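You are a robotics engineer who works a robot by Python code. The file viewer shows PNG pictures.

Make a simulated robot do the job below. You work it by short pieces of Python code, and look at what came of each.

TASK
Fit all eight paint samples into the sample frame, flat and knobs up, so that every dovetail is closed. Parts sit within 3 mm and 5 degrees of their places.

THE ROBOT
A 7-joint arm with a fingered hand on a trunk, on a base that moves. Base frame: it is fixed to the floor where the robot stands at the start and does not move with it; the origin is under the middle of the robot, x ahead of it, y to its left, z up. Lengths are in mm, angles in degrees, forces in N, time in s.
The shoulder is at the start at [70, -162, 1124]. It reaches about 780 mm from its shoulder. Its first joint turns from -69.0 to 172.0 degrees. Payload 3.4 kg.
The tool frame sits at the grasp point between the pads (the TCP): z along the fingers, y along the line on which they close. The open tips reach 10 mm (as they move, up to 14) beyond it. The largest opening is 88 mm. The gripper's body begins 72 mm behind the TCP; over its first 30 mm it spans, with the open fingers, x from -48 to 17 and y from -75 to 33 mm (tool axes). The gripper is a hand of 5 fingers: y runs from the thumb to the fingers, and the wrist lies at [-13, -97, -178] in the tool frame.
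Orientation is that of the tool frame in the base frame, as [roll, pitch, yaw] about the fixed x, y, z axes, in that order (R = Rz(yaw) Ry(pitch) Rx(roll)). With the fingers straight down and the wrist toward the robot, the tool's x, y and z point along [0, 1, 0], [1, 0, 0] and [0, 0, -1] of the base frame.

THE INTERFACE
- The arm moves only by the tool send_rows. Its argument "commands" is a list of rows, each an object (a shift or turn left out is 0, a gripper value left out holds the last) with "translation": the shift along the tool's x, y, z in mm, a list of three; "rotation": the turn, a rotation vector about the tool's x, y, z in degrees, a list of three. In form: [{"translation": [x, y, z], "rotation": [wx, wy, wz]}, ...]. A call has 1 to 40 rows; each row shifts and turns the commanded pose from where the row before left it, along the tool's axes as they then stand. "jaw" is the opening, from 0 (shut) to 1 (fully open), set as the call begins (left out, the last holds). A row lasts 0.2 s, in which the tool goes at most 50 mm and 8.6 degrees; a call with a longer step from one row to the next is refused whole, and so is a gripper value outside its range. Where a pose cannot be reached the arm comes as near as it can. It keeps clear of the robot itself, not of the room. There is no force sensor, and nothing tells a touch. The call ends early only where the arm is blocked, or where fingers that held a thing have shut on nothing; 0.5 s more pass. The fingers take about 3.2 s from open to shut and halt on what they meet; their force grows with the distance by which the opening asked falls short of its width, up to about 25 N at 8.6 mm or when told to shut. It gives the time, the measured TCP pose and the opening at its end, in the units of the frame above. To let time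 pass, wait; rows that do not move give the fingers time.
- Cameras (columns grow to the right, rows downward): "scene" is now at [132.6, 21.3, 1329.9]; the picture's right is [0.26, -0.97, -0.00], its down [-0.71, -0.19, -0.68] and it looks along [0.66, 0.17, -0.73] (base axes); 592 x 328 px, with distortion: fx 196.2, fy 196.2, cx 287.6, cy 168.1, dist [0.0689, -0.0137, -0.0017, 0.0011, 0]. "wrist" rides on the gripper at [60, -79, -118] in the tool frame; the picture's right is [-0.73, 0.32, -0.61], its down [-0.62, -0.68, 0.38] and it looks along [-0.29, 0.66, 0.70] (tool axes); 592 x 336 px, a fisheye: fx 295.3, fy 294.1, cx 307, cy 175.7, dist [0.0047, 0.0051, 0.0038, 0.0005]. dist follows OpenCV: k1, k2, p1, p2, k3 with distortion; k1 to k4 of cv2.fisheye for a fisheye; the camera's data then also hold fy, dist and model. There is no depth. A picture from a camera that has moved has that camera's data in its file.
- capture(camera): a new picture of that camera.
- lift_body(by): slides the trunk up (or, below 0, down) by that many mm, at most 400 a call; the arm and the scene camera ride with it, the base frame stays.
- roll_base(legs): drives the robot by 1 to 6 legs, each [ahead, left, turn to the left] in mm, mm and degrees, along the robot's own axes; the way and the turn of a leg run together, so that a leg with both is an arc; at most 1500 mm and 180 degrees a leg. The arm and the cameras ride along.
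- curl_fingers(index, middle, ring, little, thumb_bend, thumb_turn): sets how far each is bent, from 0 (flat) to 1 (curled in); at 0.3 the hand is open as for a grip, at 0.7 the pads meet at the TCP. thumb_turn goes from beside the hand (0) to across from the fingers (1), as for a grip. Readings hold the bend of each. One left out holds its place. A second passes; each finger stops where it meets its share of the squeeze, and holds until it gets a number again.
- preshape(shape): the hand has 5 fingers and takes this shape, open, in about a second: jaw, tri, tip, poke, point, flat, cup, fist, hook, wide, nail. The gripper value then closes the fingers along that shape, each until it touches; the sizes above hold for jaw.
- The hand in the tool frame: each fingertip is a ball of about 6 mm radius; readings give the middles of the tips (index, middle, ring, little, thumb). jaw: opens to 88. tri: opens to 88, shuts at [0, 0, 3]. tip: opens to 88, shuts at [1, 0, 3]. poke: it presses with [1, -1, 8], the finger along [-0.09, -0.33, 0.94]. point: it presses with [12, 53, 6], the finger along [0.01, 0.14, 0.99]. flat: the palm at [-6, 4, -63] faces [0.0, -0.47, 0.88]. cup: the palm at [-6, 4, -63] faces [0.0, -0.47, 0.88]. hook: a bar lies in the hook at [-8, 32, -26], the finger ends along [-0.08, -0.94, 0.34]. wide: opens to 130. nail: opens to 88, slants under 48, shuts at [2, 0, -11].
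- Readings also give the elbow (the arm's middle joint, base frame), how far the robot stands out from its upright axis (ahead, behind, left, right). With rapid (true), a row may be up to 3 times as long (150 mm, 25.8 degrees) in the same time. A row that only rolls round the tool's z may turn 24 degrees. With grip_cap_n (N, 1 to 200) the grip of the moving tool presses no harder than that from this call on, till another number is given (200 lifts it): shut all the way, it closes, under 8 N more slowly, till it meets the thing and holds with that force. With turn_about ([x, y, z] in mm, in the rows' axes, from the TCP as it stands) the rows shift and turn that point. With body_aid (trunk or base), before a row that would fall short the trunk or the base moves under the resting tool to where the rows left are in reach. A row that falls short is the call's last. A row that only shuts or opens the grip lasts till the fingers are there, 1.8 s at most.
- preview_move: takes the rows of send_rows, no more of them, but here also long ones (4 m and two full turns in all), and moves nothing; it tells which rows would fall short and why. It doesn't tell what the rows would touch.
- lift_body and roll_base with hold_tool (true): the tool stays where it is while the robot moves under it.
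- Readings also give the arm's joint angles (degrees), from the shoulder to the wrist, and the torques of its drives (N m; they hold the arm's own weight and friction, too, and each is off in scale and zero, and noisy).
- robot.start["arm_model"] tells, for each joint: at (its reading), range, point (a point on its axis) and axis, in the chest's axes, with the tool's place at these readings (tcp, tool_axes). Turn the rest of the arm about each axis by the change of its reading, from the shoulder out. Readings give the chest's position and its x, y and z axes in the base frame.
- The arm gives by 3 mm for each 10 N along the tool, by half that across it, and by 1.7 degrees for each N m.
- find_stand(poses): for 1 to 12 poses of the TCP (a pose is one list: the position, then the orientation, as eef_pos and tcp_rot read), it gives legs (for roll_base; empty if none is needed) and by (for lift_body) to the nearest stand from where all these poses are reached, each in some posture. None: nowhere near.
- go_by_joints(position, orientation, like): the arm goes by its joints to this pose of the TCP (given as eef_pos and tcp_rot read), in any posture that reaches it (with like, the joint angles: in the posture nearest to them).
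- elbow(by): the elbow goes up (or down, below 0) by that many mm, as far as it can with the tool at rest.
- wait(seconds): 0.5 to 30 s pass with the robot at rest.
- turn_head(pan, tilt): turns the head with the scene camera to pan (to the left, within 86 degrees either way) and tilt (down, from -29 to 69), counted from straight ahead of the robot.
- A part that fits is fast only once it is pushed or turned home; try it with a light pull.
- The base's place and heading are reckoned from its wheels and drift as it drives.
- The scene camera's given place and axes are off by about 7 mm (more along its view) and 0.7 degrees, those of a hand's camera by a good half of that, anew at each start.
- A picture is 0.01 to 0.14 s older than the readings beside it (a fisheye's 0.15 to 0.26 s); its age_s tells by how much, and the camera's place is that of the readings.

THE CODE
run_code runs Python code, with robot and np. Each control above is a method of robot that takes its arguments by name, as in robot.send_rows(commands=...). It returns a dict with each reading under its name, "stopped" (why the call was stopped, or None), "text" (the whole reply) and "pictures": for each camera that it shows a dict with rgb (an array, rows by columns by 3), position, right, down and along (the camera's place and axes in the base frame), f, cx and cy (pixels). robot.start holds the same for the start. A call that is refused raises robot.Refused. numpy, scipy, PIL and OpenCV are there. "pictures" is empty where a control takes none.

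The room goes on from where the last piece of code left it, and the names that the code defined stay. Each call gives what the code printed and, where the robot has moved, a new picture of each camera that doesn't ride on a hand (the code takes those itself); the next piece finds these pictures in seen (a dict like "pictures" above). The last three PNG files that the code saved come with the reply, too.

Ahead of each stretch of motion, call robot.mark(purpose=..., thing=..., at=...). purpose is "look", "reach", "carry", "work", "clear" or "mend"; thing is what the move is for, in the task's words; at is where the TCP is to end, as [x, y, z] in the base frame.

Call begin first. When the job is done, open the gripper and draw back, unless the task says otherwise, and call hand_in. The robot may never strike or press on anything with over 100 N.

Request:
begin()

```text
The code runs in /workdir/runs/start0.
t: 0.0
eef_pos: [303.5, 140.4, 1105.7]
tcp_rot: [180.0, -0.2, 90.0]
finger_gap: 87.8
shape: jaw
bend: [0.3, 0.3, 0.3, 0.3, 0.3, 0.97]
fingertips: [[5.4, 49.1, 2.9], [-9.2, 50.0, 2.4], [-22.9, 49.5, 0.2], [-36.1, 48.4, -16.9], [0.0, -50.1, 1.3]]
joint angles: [142.7, -3.4, -92.6, 114.9, -77.1, 80.3, -63.2]
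joint torques: [7.61, 5.08, 3.41, -3.36, -0.51, 0.11, -0.06]
elbow: [260.0, -115.5, 1366.2]
trunk travel left (down, up): [-610.0, 330.0]
robot x, y, heading: [0.5, -1.1, -0.1]
stands out: [367.0, 261.0, 261.0, 261.0]
chest position: [-0.3, -0.7, 1123.3]
chest axes: [[1.0, 0.0, -0.0003], [0.0, 1.0, 0.0004], [0.0003, -0.0004, 1.0]]
head pan, tilt: [14.9, 47.2]
at 0 s; pictures: scene
```

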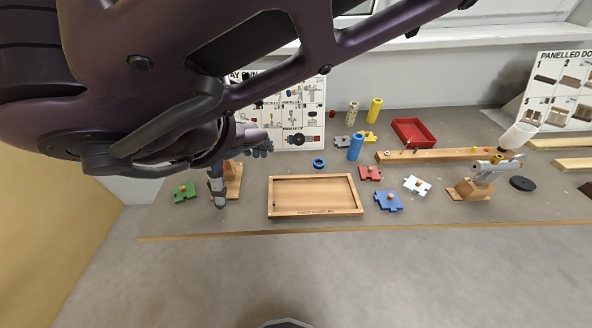

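```python
import cv2, json
from PIL import Image
print({k:v for k,v in robot.start.items() if k not in('pictures','text')})
def save(p,name,s=3,box=None):
    im=p['rgb'] if isinstance(p,dict) else p
    if box: im=im[box[1]:box[3],box[0]:box[2]]
    im=cv2.resize(im,None,fx=s,fy=s,interpolation=cv2.INTER_CUBIC)
    Image.fromarray(im).save(name)
r=robot.capture(camera='scene'); P0=r['pictures']['scene']
print({k:v for k,v in P0.items() if k!='rgb'})
r=robot.capture(camera='wrist'); W0=r['pictures']['wrist']
print({k:v for k,v in W0.items() if k!='rgb'})
save(P0,'a.png',3); save(W0,'b.png',3); save(P0,'c.png',6,(150,90,450,250))
```

```text
{'stopped': None, 't': 0.0, 'eef_pos': [303.5, 140.4, 1105.7], 'tcp_rot': [180.0, -0.2, 90.0], 'finger_gap': 87.8, 'shape': 'jaw', 'bend': [0.3, 0.3, 0.3, 0.3, 0.3, 0.97], 'fingertips': [[5.4, 49.1, 2.9], [-9.2, 50.0, 2.4], [-22.9, 49.5, 0.2], [-36.1, 48.4, -16.9], [0.0, -50.1, 1.3]], 'joint angles': [142.7, -3.4, -92.6, 114.9, -77.1, 80.3, -63.2], 'joint torques': [7.61, 5.08, 3.41, -3.36, -0.51, 0.11, -0.06], 'elbow': [260.0, -115.5, 1366.2], 'trunk travel left (down, up)': [-610.0, 330.0], 'robot x, y, heading': [0.5, -1.1, -0.1], 'stands out': [367.0, 261.0, 261.0, 261.0], 'chest position': [-0.3, -0.7, 1123.3], 'chest axes': [[1.0, 0.0, -0.0003], [0.0, 1.0, 0.0004], [0.0003, -0.0004, 1.0]], 'head pan, tilt': [14.9, 47.2], 'arm_model': {'at': [142.69, -3.38, -92.56, 114.9, -77.14, 80.3, -63.16], 'range': [[-66.0, 170.0], [-23.0, 147.0], [-147.0, 147.0], [2.0, 144.0], [-164.0, 164.0], [-81.0, 81.0], [-172.0, 172.0]], 'point': [[69.7, -94.7, 0.1], [69.7, -161.2, 0.1], [125.7, -155.7, 73.7], [256.5, -114.5, 243.3], [250.9, -27.5, 229.4], [205.6, 128.7, 158.1], [238.7, 128.7, 114.2]], 'axis': [[0.0, -1.0, 0.0004], [0.7955, -0.0002, -0.6059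], [0.6049, 0.0592, 0.7941], [-0.7963, 0.0448, 0.6032], [-0.2549, 0.8796, -0.4017], [-0.712, -0.4518, -0.5375], [0.602, 0.0013, -0.7985]], 'slides': [False, False, False, False, False, False, False], 'tcp': [302.5, 141.5, -19.7], 'tool_axes': [[-0.001, 1.0, 0.0009], [1.0, 0.001, 0.0002], [0.0002, 0.0009, -1.0]]}}
{'position': array([ 132.6,   21.3, 1329.9]), 'right': array([ 2.568e-01, -9.665e-01, -5.000e-04]), 'down': array([-0.7094, -0.1882, -0.6792]), 'along': array([ 0.6564,  0.1748, -0.7339]), 'f': 196.2, 'cx': 287.6, 'cy': 168.1, 'fy': 196.2, 'dist': array([ 0.0689, -0.0137, -0.0017,  0.0011,  0.    ]), 'model': 'radial', 'age_s': 0.116}
{'position': array([ 224.2,  200.5, 1221.8]), 'right': array([ 0.3245, -0.7265,  0.6058]), 'down': array([-0.6813, -0.6238, -0.3831]), 'along': array([ 0.6561, -0.2884, -0.6974]), 'f': 295.3, 'cx': 307.0, 'cy': 175.7, 'fy': 294.1, 'dist': array([0.0047, 0.0051, 0.0038, 0.0005]), 'model': 'fisheye', 'age_s': 0.229}
at 0 s; pictures: a.png, b.png, c.png
```

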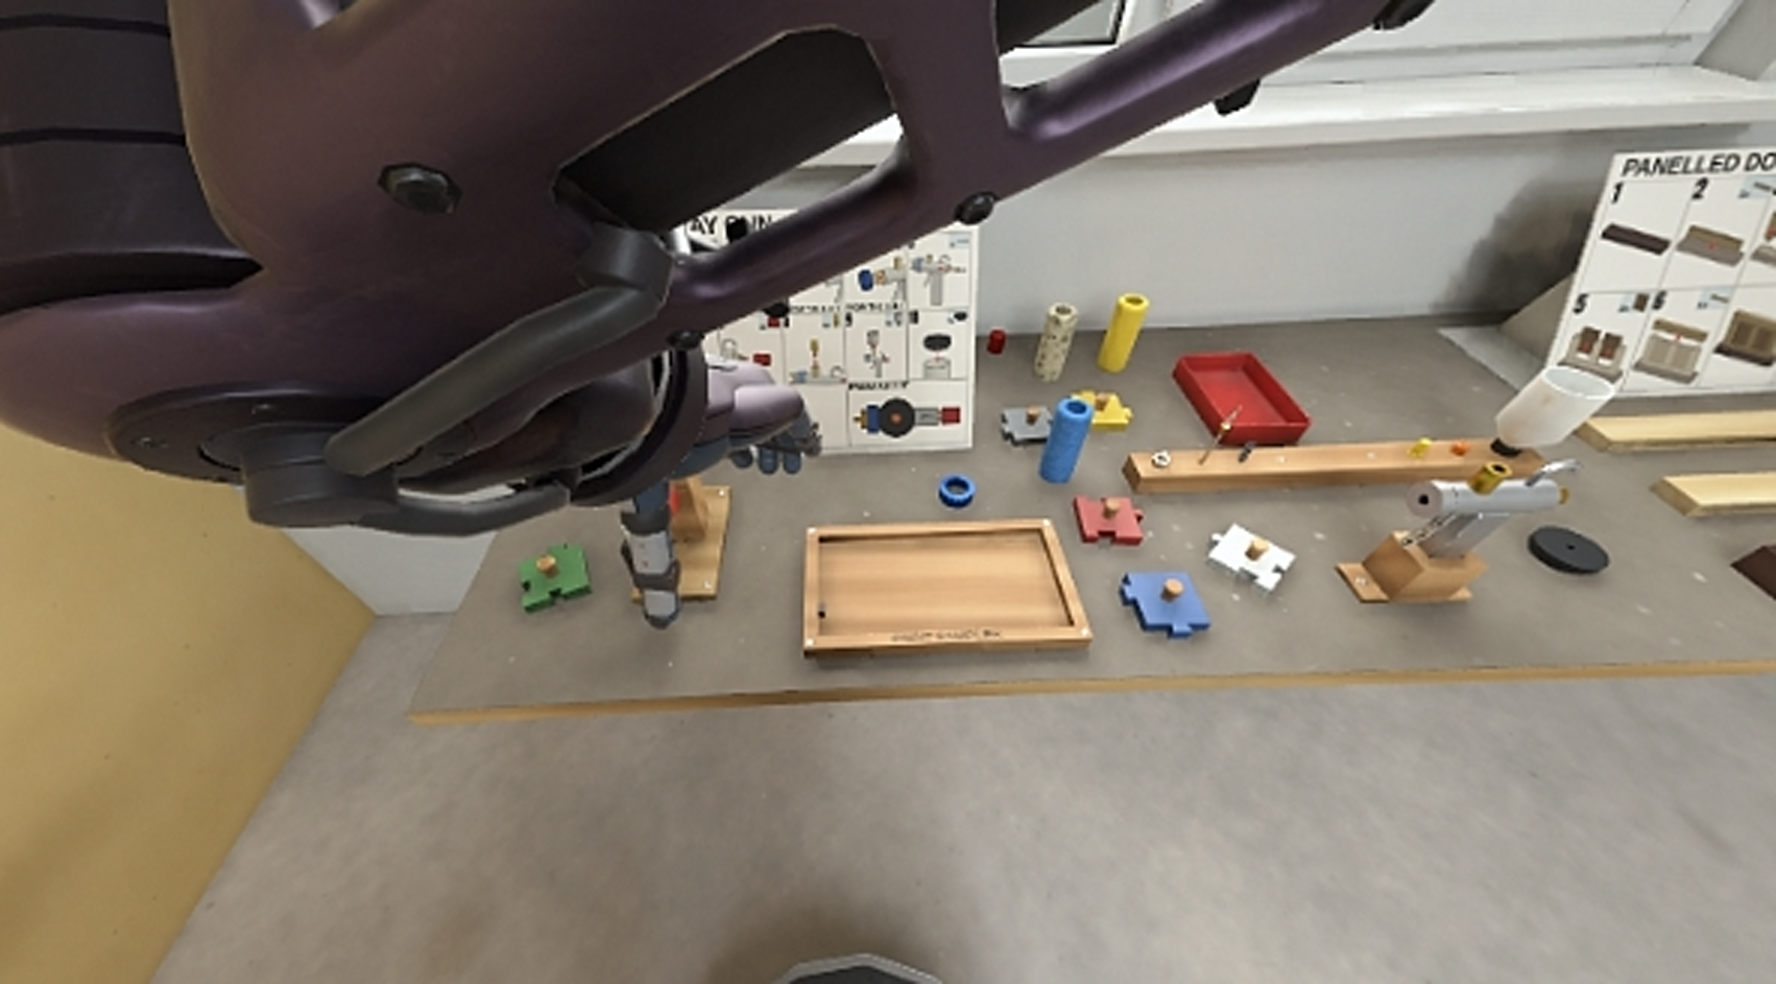

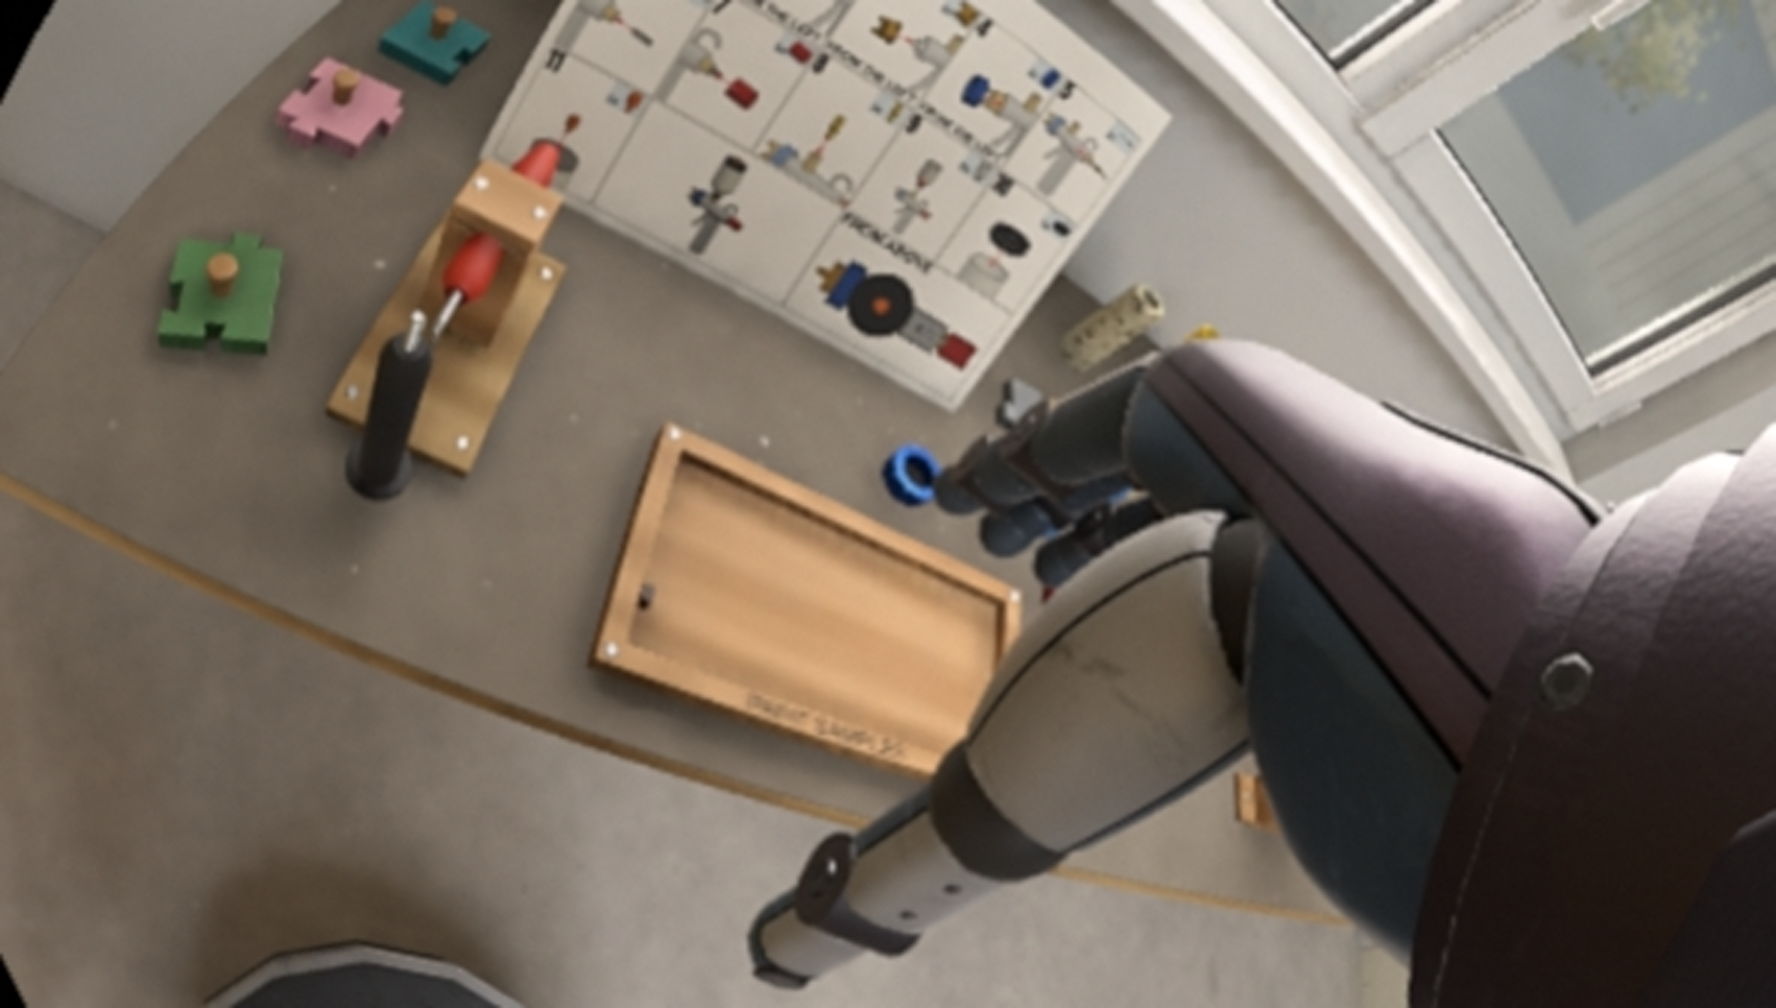

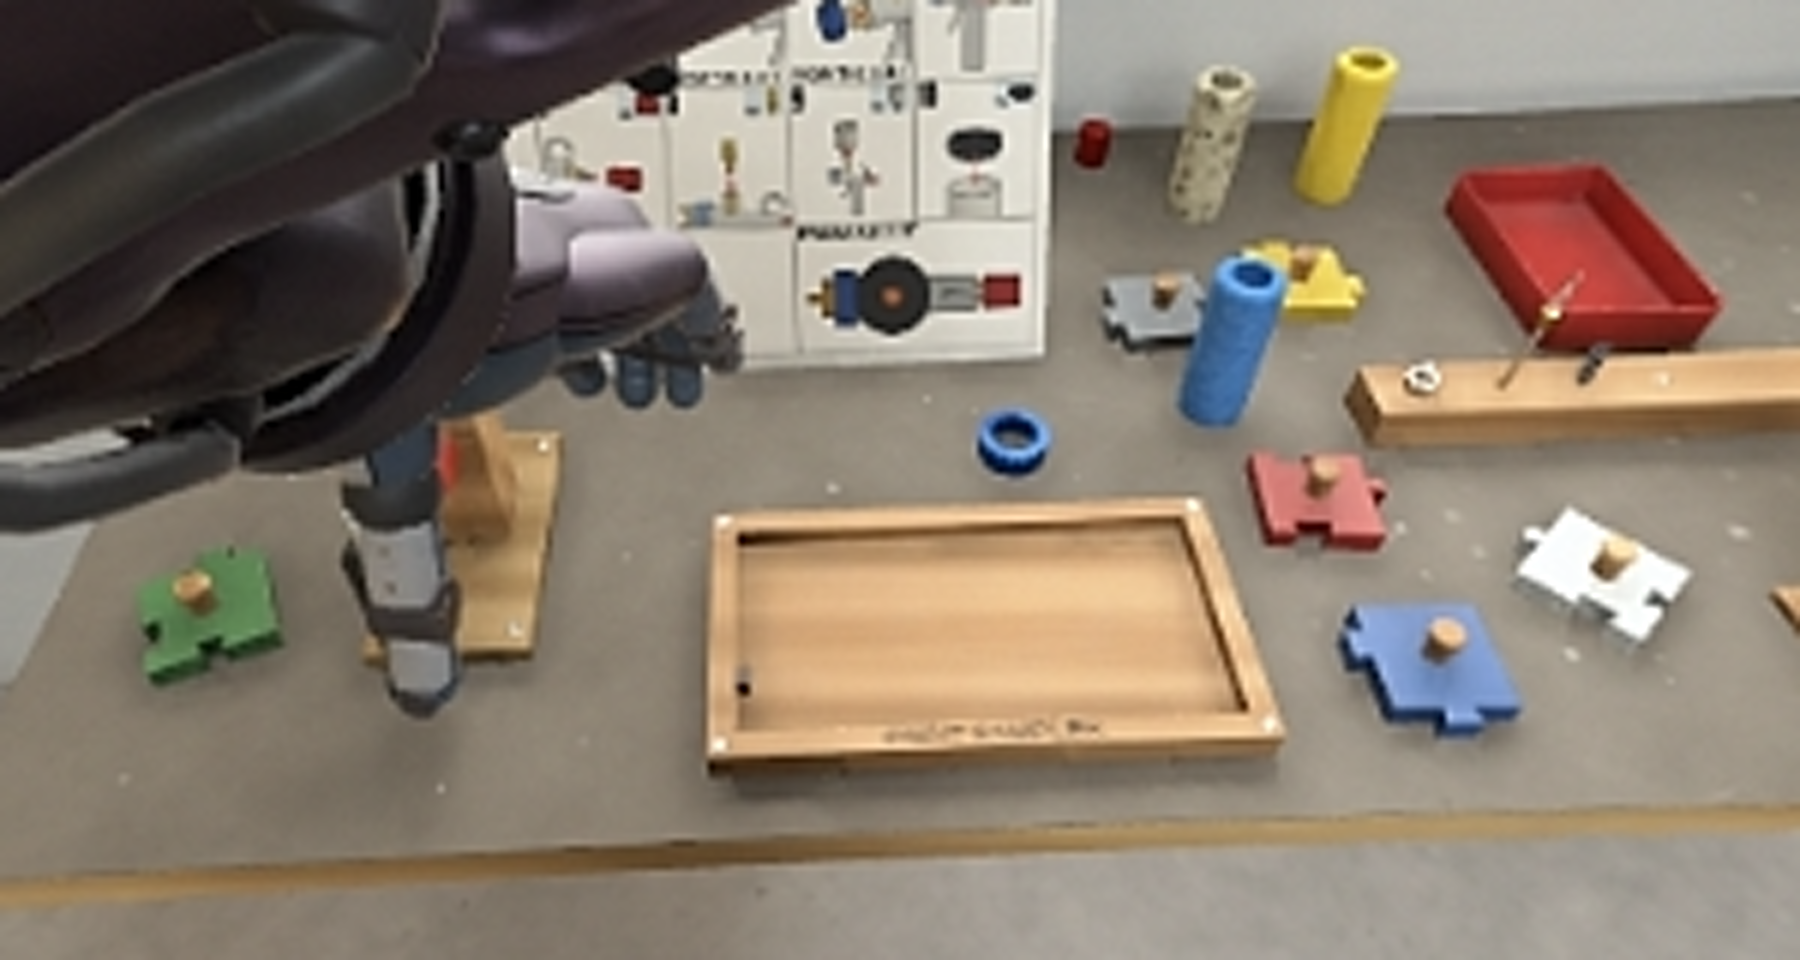

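```python
from scipy.spatial.transform import Rotation as Ro
from scipy.optimize import least_squares
np.set_printoptions(precision=2,suppress=True,linewidth=160)
def Kof(p): return np.array([[p['f'],0,p['cx']],[0,p['fy'],p['cy']],[0,0,1.]])
def Rof(p):
    M=np.stack([p['right'],p['down'],p['along']],1); U,_,V=np.linalg.svd(M); return U@V
def proj(p,X):
    X=np.atleast_2d(np.asarray(X,float)); Xc=(X-p['position'])@Rof(p)
    d=p['dist']
    if p['model']=='fisheye':
        r=np.hypot(Xc[:,0],Xc[:,1])+1e-12; th=np.arctan2(r,Xc[:,2])
        td=th*(1+d[0]*th**2+d[1]*th**4+d[2]*th**6+d[3]*th**8)
        x=Xc[:,0]/r*td; y=Xc[:,1]/r*td
    else:
        a=Xc[:,0]/Xc[:,2]; b=Xc[:,1]/Xc[:,2]; r2=a*a+b*b
        k=1+d[0]*r2+d[1]*r2**2+d[4]*r2**3
        x=a*k+2*d[2]*a*b+d[3]*(r2+2*a*a); y=b*k+d[2]*(r2+2*b*b)+2*d[3]*a*b
    return np.stack([p['f']*x+p['cx'],p['fy']*y+p['cy']],1)
def ray(p,uv):
    uv=np.asarray(uv,float).reshape(-1,1,2)
    if p['model']=='fisheye': n=cv2.fisheye.undistortPoints(uv,Kof(p),np.array(p['dist'],float))
    else: n=cv2.undistortPointsIter(uv,Kof(p),np.array(p['dist'],float),None,None,(3,50,1e-9)) if hasattr(cv2,'undistortPointsIter') else cv2.undistortPoints(uv,Kof(p),np.array(p['dist'],float))
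    n=n.reshape(-1,2); d=np.c_[n,np.ones(len(n))]@Rof(p).T
    return d/np.linalg.norm(d,axis=1,keepdims=True)
def onz(p,uv,z):
    d=ray(p,uv); t=(z-p['position'][2])/d[:,2]; return p['position']+d*t[:,None]
def tri(obs):
    A=np.zeros((3,3));b=np.zeros(3)
    for p,uv in obs:
        d=ray(p,uv)[0]; M=np.eye(3)-np.outer(d,d); A+=M; b+=M@p['position']
    X=np.linalg.solve(A,b); return X,[proj(p,X)[0]-uv for p,uv in obs]
def un(uv,s,box=(0,0)): return (np.array(uv,float)+.5)/s-.5+np.array(box[:2])
S=lambda u,v: un((u,v),6,(150,90)); Wp=lambda u,v: un((u,v),3)
for n,a,b in [('scrFL',S(723,522),Wp(674,433)),('scrNL',S(719,744),Wp(610,649)),('scrFR',S(1193,506),Wp(1014,597)),('greenknob',S(191,582),Wp(222,266)),('standscr',S(515,628),Wp(462,442)),('standscr2',S(543,445),Wp(546,273)),('speck',S(833,488),Wp(765,441)),('speck2',S(441,788),Wp(354,569)),('speck3',S(124,778),Wp(112,424)),('speck4',S(626,555),Wp(574,417))]:
    print(n,*tri([(P0,a),(W0,b)]))
```

```text
scrFL [547.3  195.65 803.31] [array([-0.07,  0.25]), array([ 0.35, -0.38])]
scrNL [413.69 153.09 797.42] [array([ 0.13, -0.28]), array([-0.42,  0.39])]
scrFR [643.55 -70.69 787.35] [array([-0.11,  0.59]), array([ 0.62, -0.74])]
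greenknob [406.19 423.87 852.2 ] [array([ 0.36, -0.42]), array([-0.89,  0.55])]
standscr [451.95 282.51 799.46] [array([ 0.15, -0.3 ]), array([-0.5 ,  0.44])]
standscr2 [573.34 319.85 808.49] [array([-0.08,  0.34]), array([ 0.48, -0.54])]
speck [609.51 145.42 779.76] [array([-0.08,  0.37]), array([ 0.47, -0.55])]
speck2 [363.49 282.85 784.38] [array([ 0.49, -0.64]), array([-1.19,  0.82])]
speck3 [327.75 428.34 794.29] [array([ 1.19, -0.86]), array([-2.12,  0.79])]
speck4 [519.98 247.31 789.1 ] [array([-0.08,  0.23]), array([ 0.35, -0.35])]
at 0 s; pictures: none, as the robot has not moved
```

```python
def ortho(p,c,half,z,res=0.5,ang=0,grid=0):
    # picture up = direction ang, right = ang-90
    hx,hy=(half,half) if np.isscalar(half) else half
    a=np.radians(ang); up=np.array([np.cos(a),np.sin(a)]); rt=np.array([np.sin(a),-np.cos(a)])
    u=np.arange(-hx,hx,res)+res/2; v=np.arange(-hy,hy,res)+res/2; U,V=np.meshgrid(u,v)
    XY=np.array(c[:2])+U[...,None]*rt-V[...,None]*up
    X=np.c_[XY.reshape(-1,2),np.full(U.size,z)]
    uv=proj(p,X).reshape(U.shape+(2,)).astype(np.float32)
    im=cv2.remap(p['rgb'],uv[...,0],uv[...,1],cv2.INTER_CUBIC)
    if grid:
        for g in np.arange(-(hx//grid)*grid,hx,grid):
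            x=int((g+hx)/res); im[:,x]=im[:,x]*0.6; cv2.putText(im,str(int(g)),(x+2,12),0,0.4,(255,255,0),1)
        for g in np.arange(-(hy//grid)*grid,hy,grid):
            y=int((g+hy)/res); im[y]=im[y]*0.6; cv2.putText(im,str(int(-g)),(2,y+12),0,0.4,(255,255,0),1)
    return im
Image.fromarray(ortho(P0,(600,100),(650,400),790,0.75,0,100)).save('a.png')
Image.fromarray(ortho(W0,(600,100),(650,400),790,0.75,0,100)).save('b.png')
```

```text
at 0 s; pictures: a.png, b.png
```

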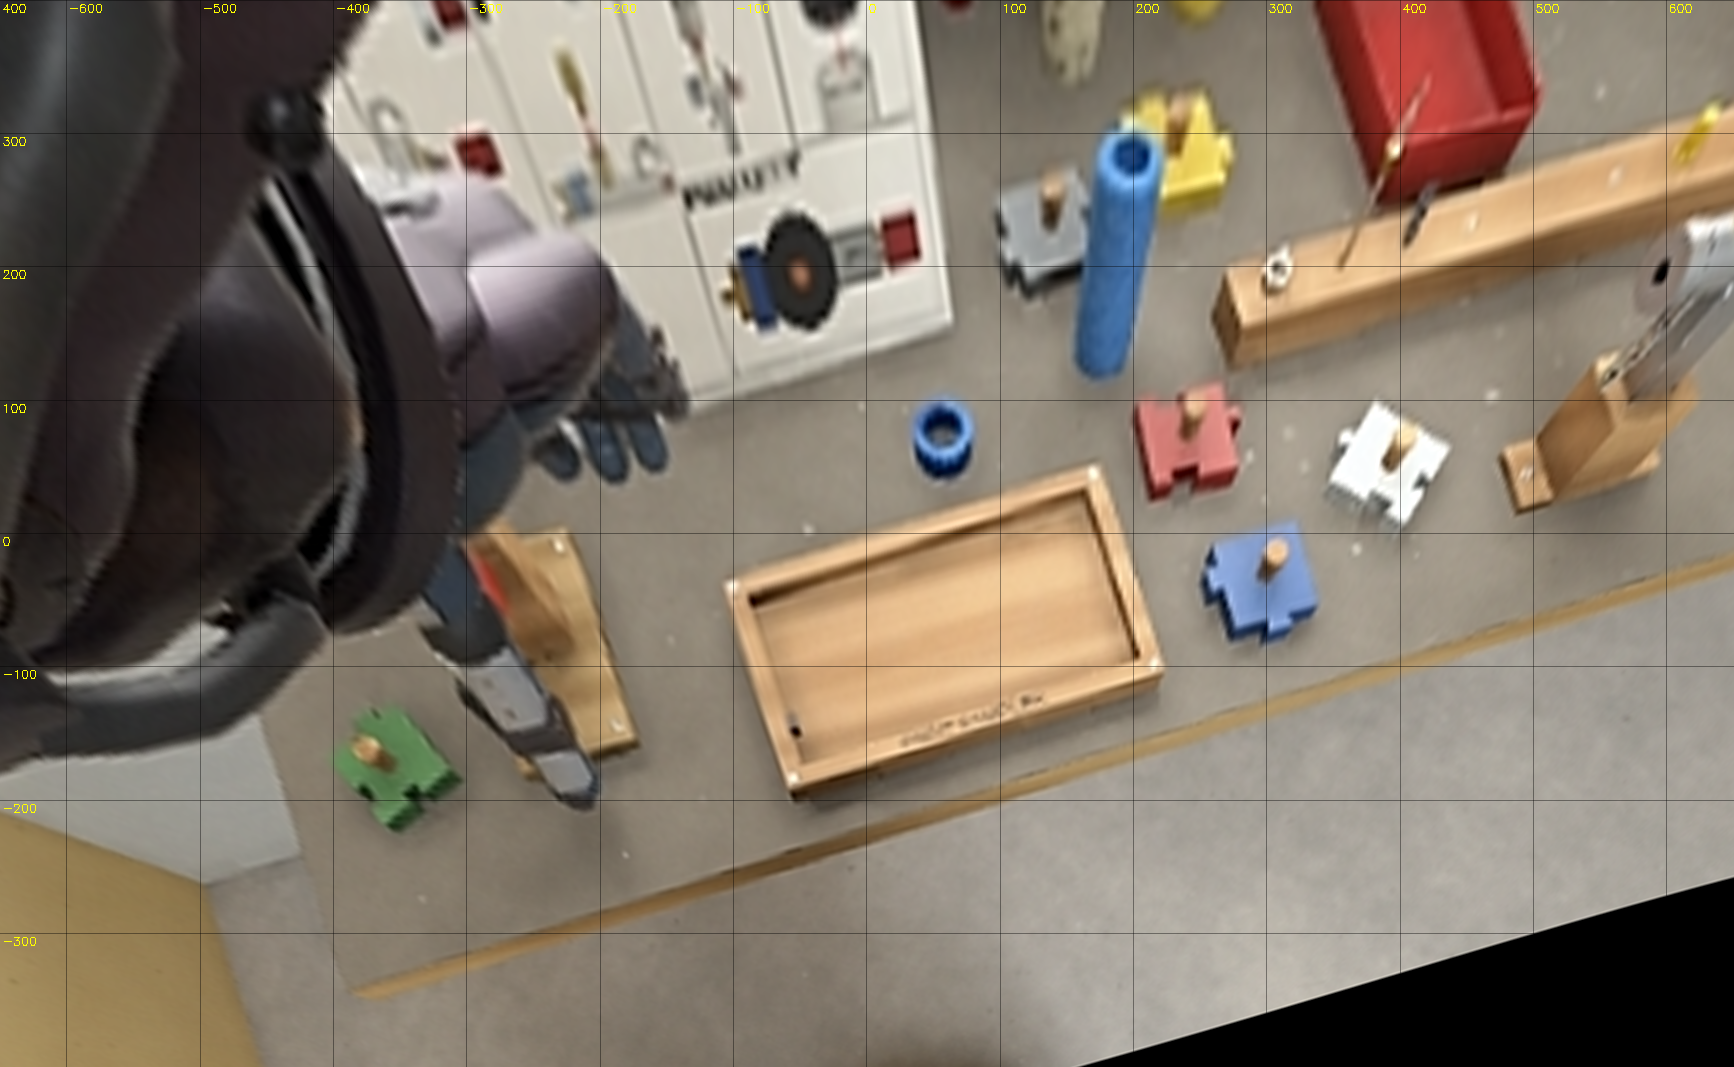

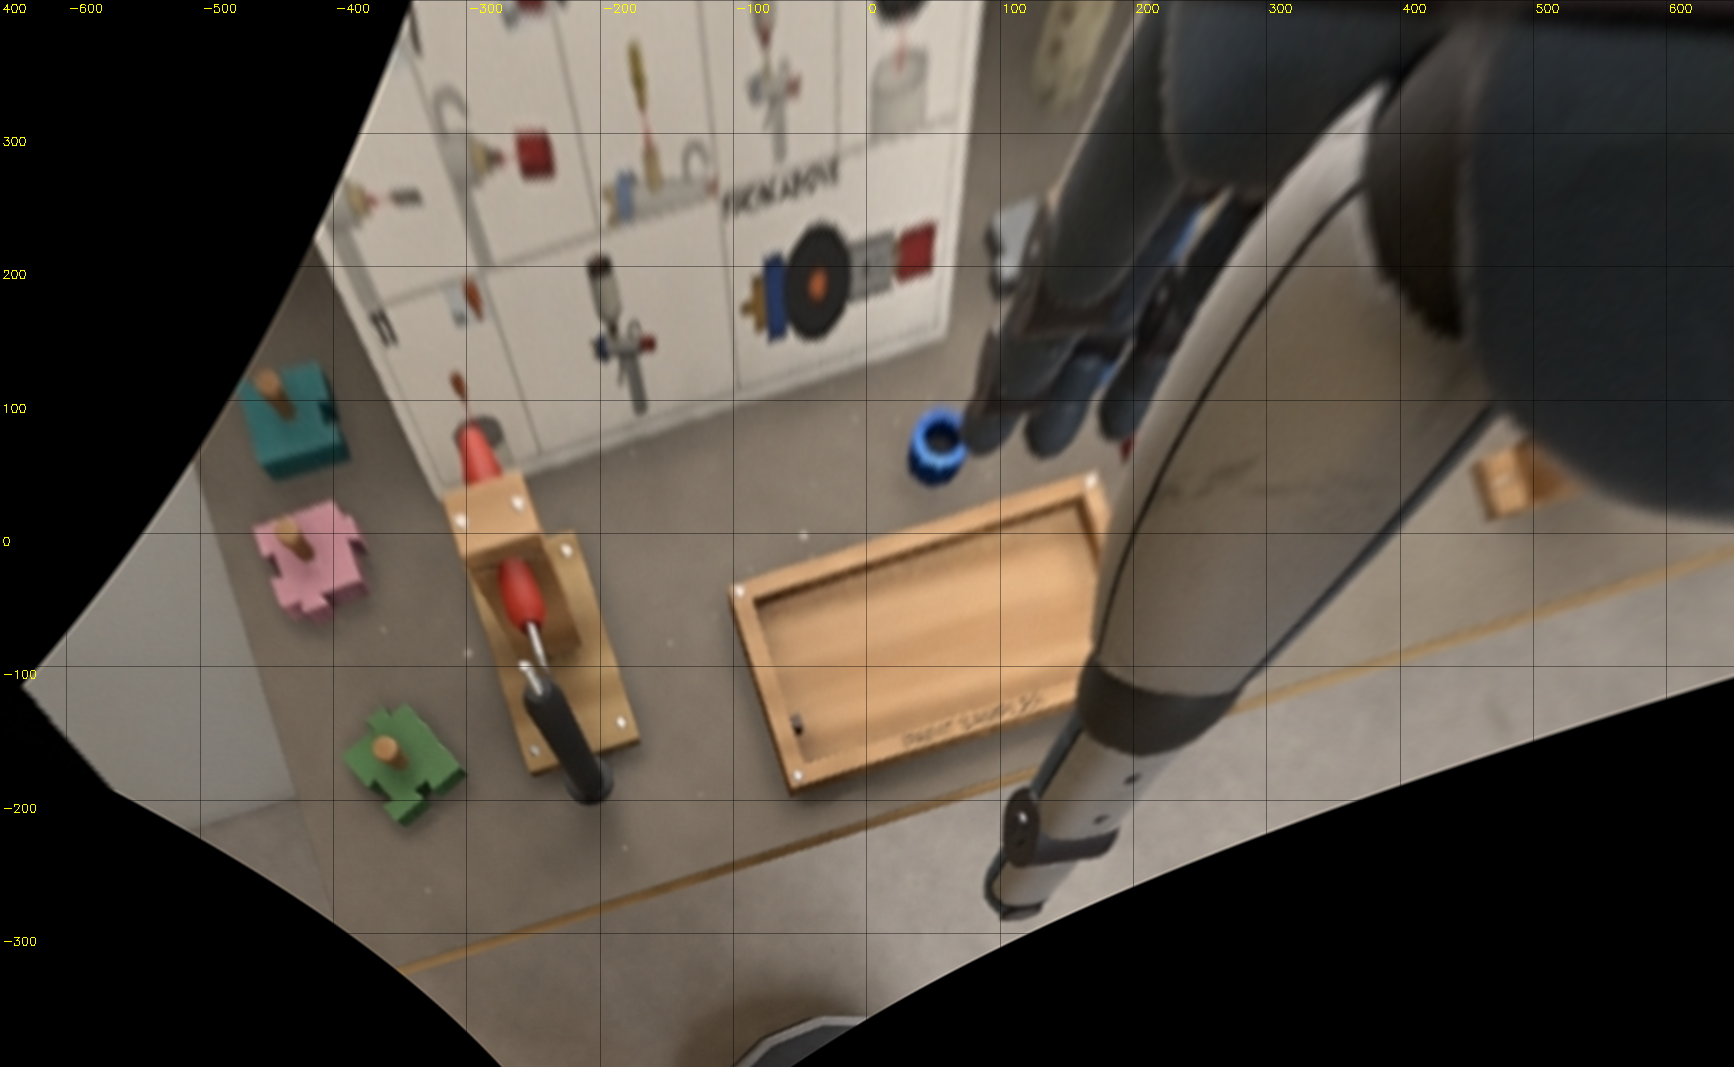

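```python
def tile(ims,n):
    h,w=ims[0].shape[:2]
    while len(ims)%n: ims=ims+[np.zeros_like(ims[0])]
    return np.vstack([np.hstack(ims[i:i+n]) for i in range(0,len(ims),n)])
L=[(W0,(425,448)),(W0,(582,517)),(W0,(688,530)),(P0,(425,452)),(P0,(825,-35)),(P0,(885,-135)),(P0,(670,-140)),(P0,(650,-290)),(P0,(565,-195)),(W0,(460,130))]
Image.fromarray(tile([ortho(p,c,60,790,0.33,17.7) for p,c in L],5)).save('a.png')
save(W0,'b.png',8,(40,0,200,130))
save(P0,'c.png',10,(320,120,440,220))
```

```text
at 0 s; pictures: a.png, b.png, c.png
```

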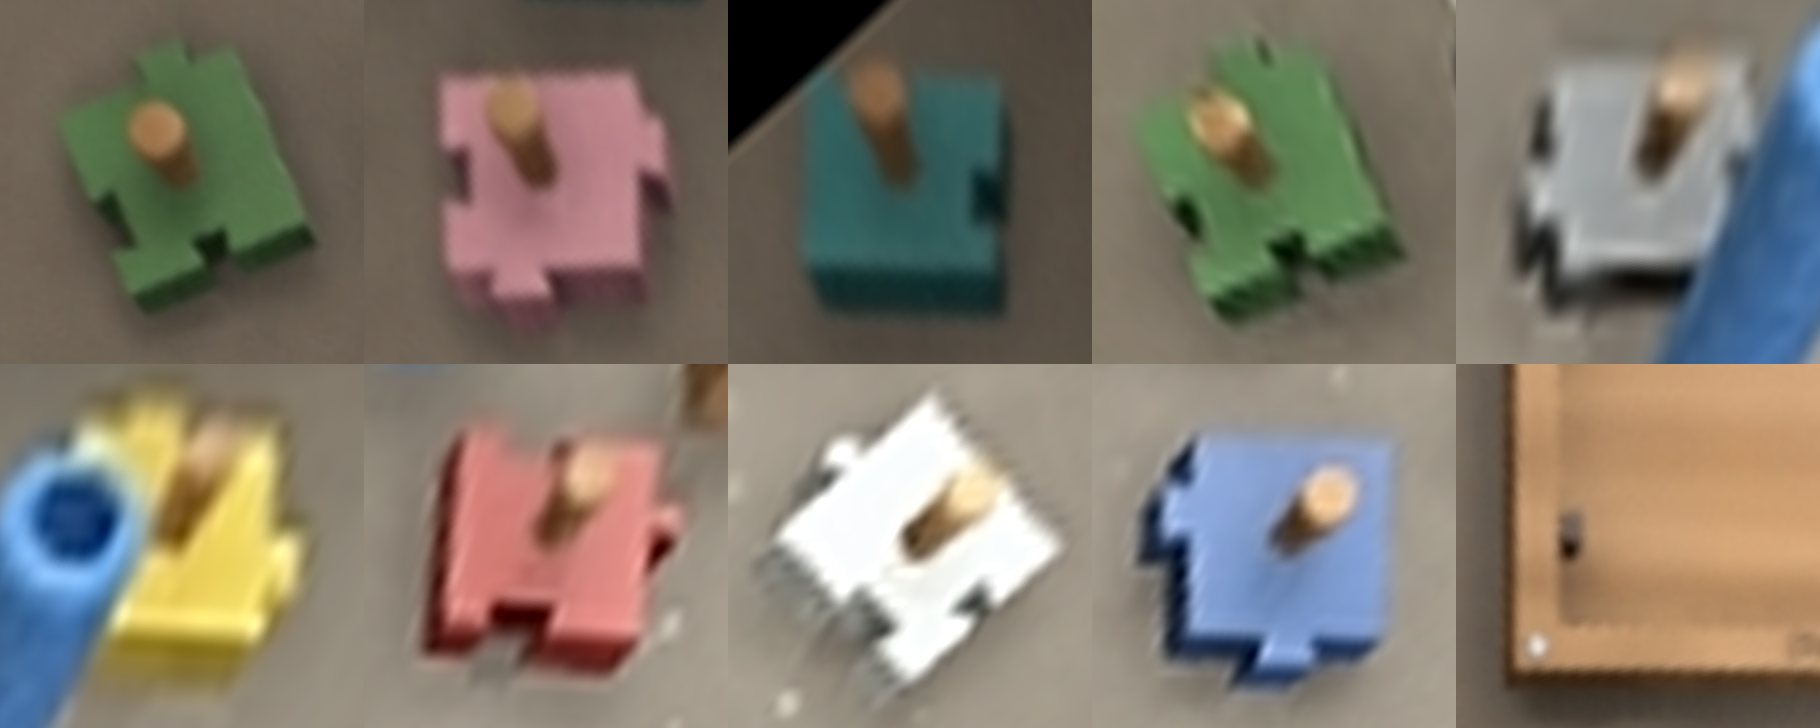

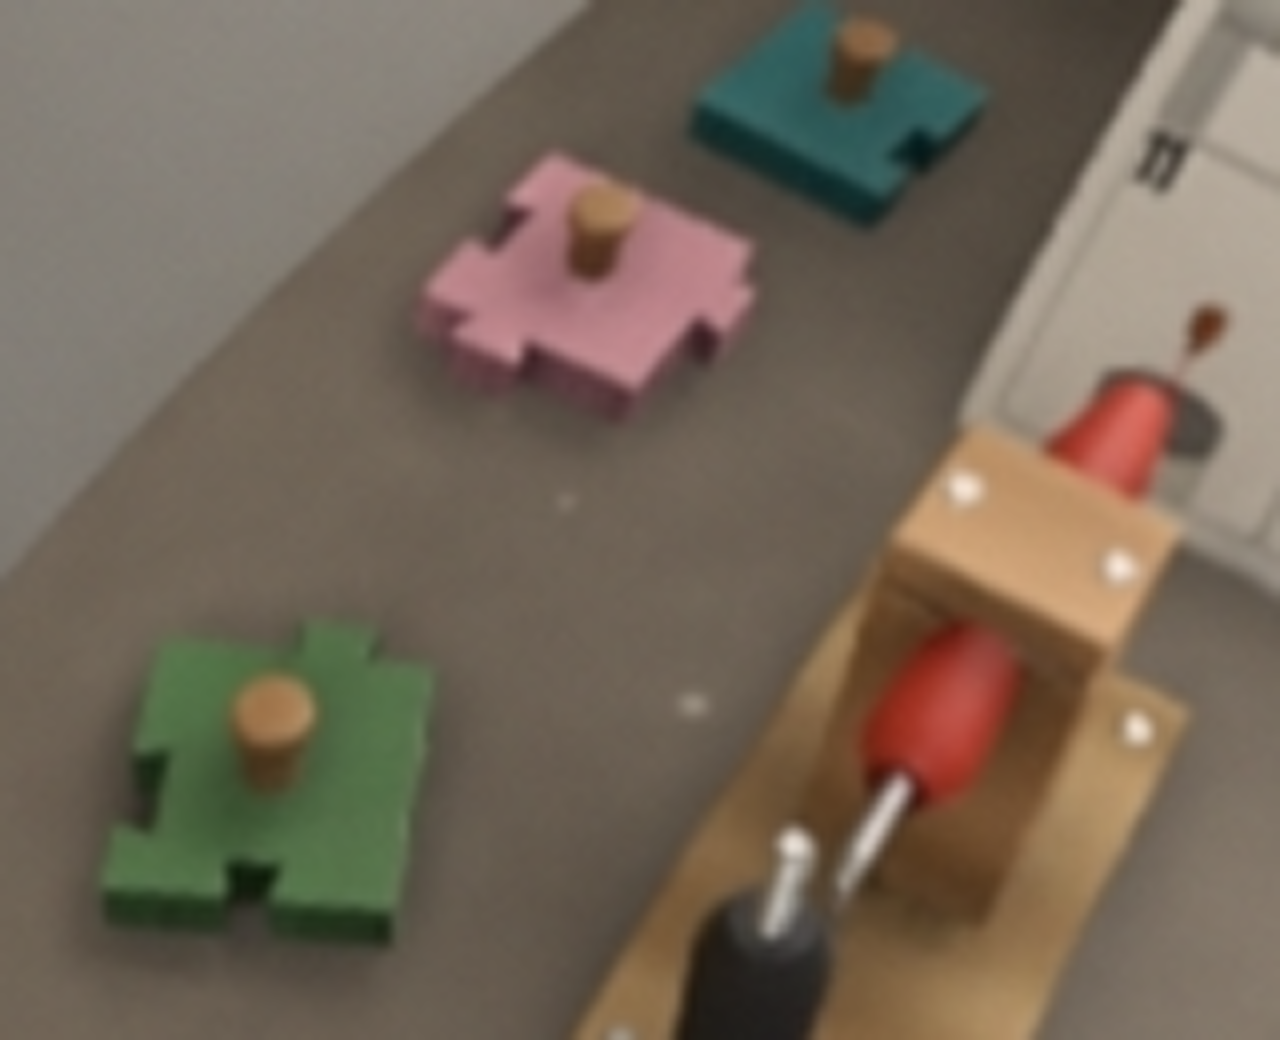

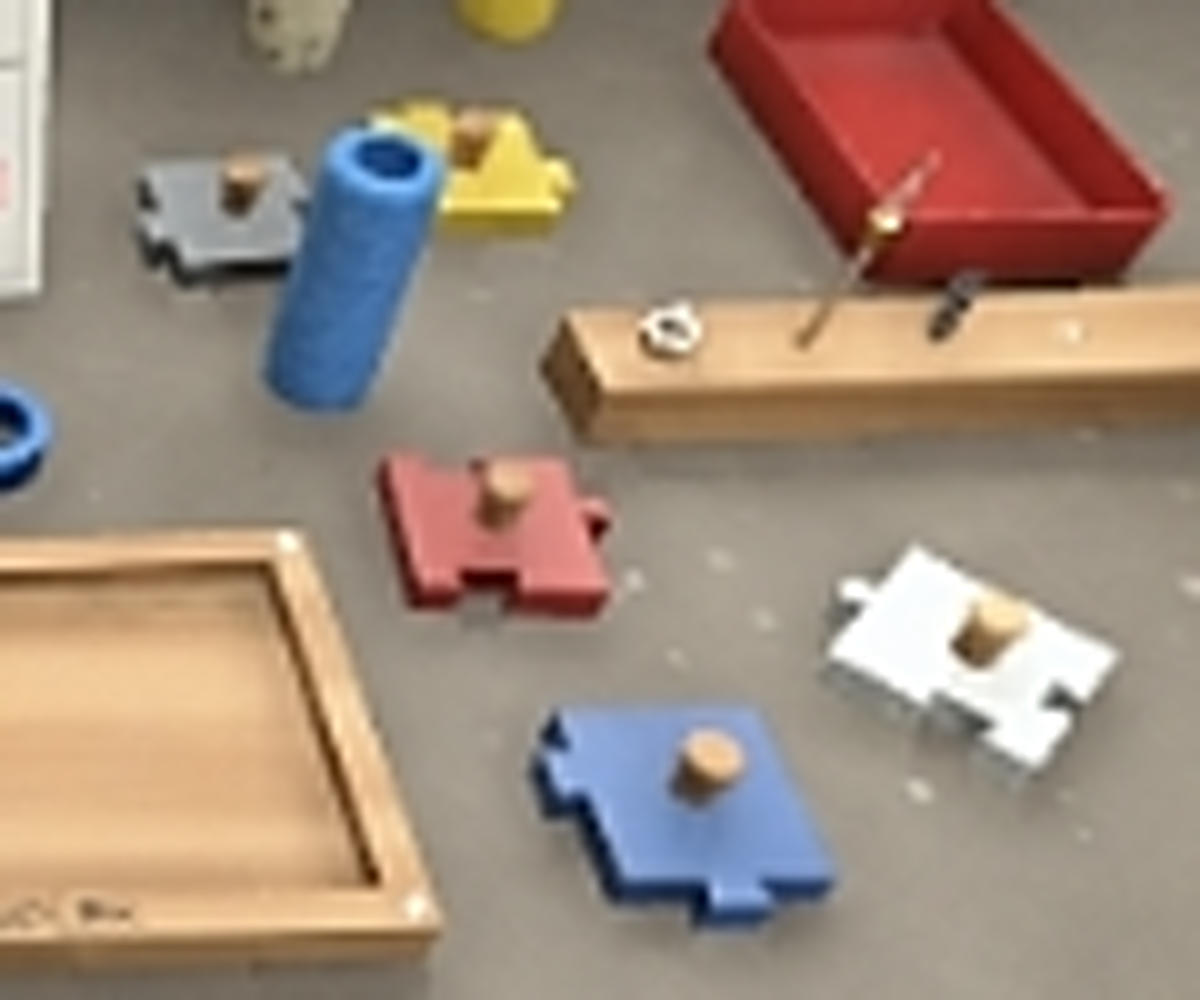

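```python
AM=robot.start['arm_model']; Q0=np.array(AM['at']); QR=np.array(AM['range'],float)
AP=np.array(AM['point']); AX=np.array(AM['axis']); AX/=np.linalg.norm(AX,axis=1,keepdims=True)
TA=np.array(AM['tool_axes']).T; U_,_,V_=np.linalg.svd(TA); TA=U_@V_
def rod(a,t):
    K=np.array([[0,-a[2],a[1]],[a[2],0,-a[0]],[-a[1],a[0],0]]); return np.eye(3)+np.sin(t)*K+(1-np.cos(t))*K@K
def fk(q):
    R=np.eye(3); t=np.zeros(3); pts=[]; axs=[]
    for i in range(7):
        pts.append(R@AP[i]+t); axs.append(R@AX[i])
        Ri=rod(AX[i],np.radians(q[i]-Q0[i])); ti=AP[i]-Ri@AP[i]
        t=R@ti+t; R=R@Ri
    return R@np.array(AM['tcp'])+t,R@TA,np.array(pts),np.array(axs)
def cl(i,j):
    A=np.stack([AX[i],-AX[j]],1); s=np.linalg.lstsq(A,AP[j]-AP[i],rcond=None)[0]; return AP[i]+s[0]*AX[i],AP[j]+s[1]*AX[j]
for i in range(6): print(i,i+1,*cl(i,i+1))
for e in (2,10,20,30,60,90,120,144):
    q=Q0.copy(); q[3]=e; p,R,pts,_=fk(q); w=p+R@[-13,-97,-178]; print(e,np.linalg.norm(w-AP[1]))
TH=17.7
def uv2xy(u,v): a=np.radians(TH); return np.array([u*np.sin(a)+v*np.cos(a),-u*np.cos(a)+v*np.sin(a)])
def xy2uv(p): a=np.radians(TH); p=np.asarray(p); return np.stack([p[...,0]*np.sin(a)-p[...,1]*np.cos(a),p[...,0]*np.cos(a)+p[...,1]*np.sin(a)],-1)
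print('wall floor',xy2uv(onz(P0,[un((378,615),3),un((152,980),3),un((455,612),3)],0)))
print('edge',xy2uv(onz(P0,[un((412,712),3),un((1100,680),3),un((1700,660),3),un((1300,318),3)],778)))
print('poster bottom',xy2uv(onz(P0,[S(1045,356)],778)),xy2uv(onz(W0,[Wp(955,412),Wp(480,160)],778)))
X,e=tri([(P0,un((980,222),3)),(W0,Wp(1170,118))]); print('poster top',xy2uv(X),X[2],e)
X,e=tri([(P0,S(1226,79)),(W0,Wp(1150,300))]); print('cream top',xy2uv(X),X[2],e)
print('sleeves',xy2uv(onz(P0,[S(1212,405),S(1195,205),S(1325,188),S(1013,452),S(1375,447),S(1345,400)],778)))
for n,xy in dict(white=(650,-290),grey=(825,-35),yellow=(885,-135),teal=(688,530)).items():
    print(n,robot.find_stand(poses=[[*xy,810,180,0,90+TH],[532,45,820,180,0,90+TH]])['text'])
import os; print(os.cpu_count())
```

```text
0 1 [  69.7  -161.2     0.13] [  69.69 -161.2     0.11]
1 2 [  69.66 -161.2     0.13] [  69.66 -161.18    0.13]
2 3 [ 256.5  -142.9   245.42] [ 256.5 -114.5  243.3]
3 4 [ 256.53 -114.5   243.28] [ 272.19 -100.98  262.96]
4 5 [205.64 128.7  158.07] [205.6 128.7 158.1]
5 6 [205.58 128.69 158.08] [205.6  128.63 158.1 ]
2 570.4676600619622
10 572.3649475358939
20 570.843021004929
30 565.007554566416
60 522.2397945414745
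90 444.2547818377325
120 336.6201901256801
144 234.60382559092625
wall floor [[-1174.01  1041.52]
 [-1176.06   327.16]
 [ -990.05  1039.03]]
edge [[-391.68  399.4 ]
 [ 266.57  395.79]
 [ 836.96  398.29]
 [ 811.75 1041.07]]
poster bottom [[201.73 744.92]] [[ 199.09  738.12]
 [-212.    733.98]]
poster top [200.12 889.79] 1025.4530225700817 [array([-0.24, -1.12]), array([-0.63,  1.45])]
cream top [349.56 917.35] 877.6266610416419 [array([-0.04,  1.53]), array([ 1.21, -1.77])]
sleeves [[303.78 690.13]
 [350.65 916.49]
 [458.75 932.33]
 [165.17 653.81]
 [395.83 646.24]
 [391.93 690.03]]
white legs: [[75.0, -75.0, 0.0]]
by: 0.0
grey legs: [[225.0, 0.0, 0.0]]
by: 0.0
yellow legs: [[375.0, 0.0, 0.0]]
by: 100.0
teal legs: [[225.0, 375.0, 0.0]]
by: 0.0
2
at 0 s; pictures: scene
```

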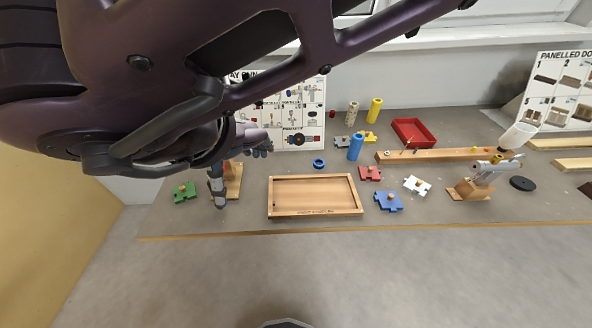

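```python
SH=np.array([69.68,-161.2,0.12]); WR=np.array([205.6,128.68,158.09]); EL=np.array([256.5,-128.7,244.3])
WT=TA.T@(WR-np.array(AM['tcp'])); print(WT)
def sub1(a,p,q):
    p=p-a*(a@p); q=q-a*(a@q); return np.arctan2(a@np.cross(p,q),p@q)
def dec3(a1,a2,a3,R):
    u=a3; v=R@a3; c=a1@a2
    al=(c*(a2@u)-a1@v)/(c*c-1); be=(c*(a1@v)-a2@u)/(c*c-1); n=np.cross(a1,a2)
    g=(1-al*al-be*be-2*al*be*c)/(n@n)
    if g<0: return []
    out=[]
    for s in(1,-1):
        z=al*a1+be*a2+s*np.sqrt(g)*n; t2=sub1(a2,u,z); t1=sub1(a1,z,v)
        R3=(rod(a1,t1)@rod(a2,t2)).T@R; out.append(np.degrees([t1,t2,sub1(a3,a2,R3@a2)]))
    return out
E4=np.linspace(12,144,133); W4=[rod(AX[3],np.radians(e-Q0[3]))@(WR-AP[3])+AP[3]-SH for e in E4]; D4=np.linalg.norm(W4,axis=1)
MID=QR.mean(1)
def wrapq(q,sl): return (q-MID[sl]+180)%360-180+MID[sl]
def iks(p,R,step=10):
    w=p+R@WT-SH; d=np.linalg.norm(w)
    if d>D4[0] or d<D4[-1]: return []
    e=np.interp(-d,-D4,E4); R4=rod(AX[3],np.radians(e-Q0[3])); w0=R4@(WR-AP[3])+AP[3]-SH
    n=np.cross(w0,w); Ra=rod(n/np.linalg.norm(n),np.arctan2(np.linalg.norm(n),w0@w)); out=[]
    for s in np.arange(0,360,step):
        Rs=rod(w/d,np.radians(s))@Ra
        for a in dec3(AX[0],AX[1],AX[2],Rs):
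            a=wrapq(a+Q0[:3],slice(0,3))
            if (a<QR[:3,0]).any() or (a>QR[:3,1]).any(): continue
            for b in dec3(AX[4],AX[5],AX[6],(Rs@R4).T@R@TA.T):
                q=np.r_[a,e,wrapq(b+Q0[4:],slice(4,7))]
                m=np.minimum(q-QR[:,0],QR[:,1]-q).min()
                if m>0: out.append((m,q,SH+Rs@(EL-SH)))
    return out
def Rh(h): return Ro.from_euler('xyz',[180,0,90+h],degrees=True).as_matrix()
import time; t=time.time()
for dz in(-314,-220,-130):
  for xy in[(300,-160),(400,-160),(500,-160),(600,-160),(400,50),(400,-400),(300,-500)]:
    row=[]
    for h in range(-150,181,30):
        s=[x for x in iks(np.array([*xy,dz]),Rh(h),15) if x[1][5]>0 and x[1][1]<90]
        row.append('%3d'%max([x[0] for x in s]) if s else '  .')
    print(dz,xy,' '.join(row))
print(list(range(-150,181,30)),time.time()-t)
```

```text
[ -12.56  -96.88 -177.82]
-314 (300, -160)   4   0   .   .   .   .   .   3  13  22  12  11
-314 (400, -160)   .   .   3   .   2   6  13  12  34  22  12   1
-314 (500, -160)   .   .   2   6   9  18  31  21  27  13   .   .
-314 (600, -160)   .   .   2   8  18  33   9  34  10   .   .   .
-314 (400, 50)   .   .   0   0   7   8  14  25  11  30  18   8
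-314 (400, -400)  16  11   4   9  17  21  26  28  10   .   .   6
-314 (300, -500)  26  19  22  16  16  17  15   6   .   .   3  15
-220 (300, -160)   4   2   1   .   .   .   .   .   6  14  10   6
-220 (400, -160)   .   0   1   0   0   0   6   1  26  13   3   0
-220 (500, -160)   .   .   .   2   9  22  27  15  25   8   .   .
-220 (600, -160)   .   .   .   7  15  25   6  34  10   .   .   .
-220 (400, 50)   .   .   .   6  10  15  14  19  15  32  16   2
-220 (400, -400)  16   8  10  13  18  18  17  16   2   .   .   2
-220 (300, -500)  26  24  21  18  23  23  21  14   1   .   0  15
-130 (300, -160)   .   .   1   .   .   .   .   .   6   9   4   1
-130 (400, -160)   .   .   .   4   1   0   6   3  17   8   .   .
-130 (500, -160)   .   .   .   2   5  15  21  19  16   1   .   .
-130 (600, -160)   .   .   .   3  12  26   3  24   2   .   .   .
-130 (400, 50)   .   .   .   6  11  17  14  19  21  27  10   .
-130 (400, -400)  13   9   6  10  18  24  15  10   .   .   .   .
-130 (300, -500)  27  22  22  18  23  21  11   6   .   .   .   6
[-150, -120, -90, -60, -30, 0, 30, 60, 90, 120, 150, 180] 2.434330463409424
at 0 s; pictures: none, as the robot has not moved
```

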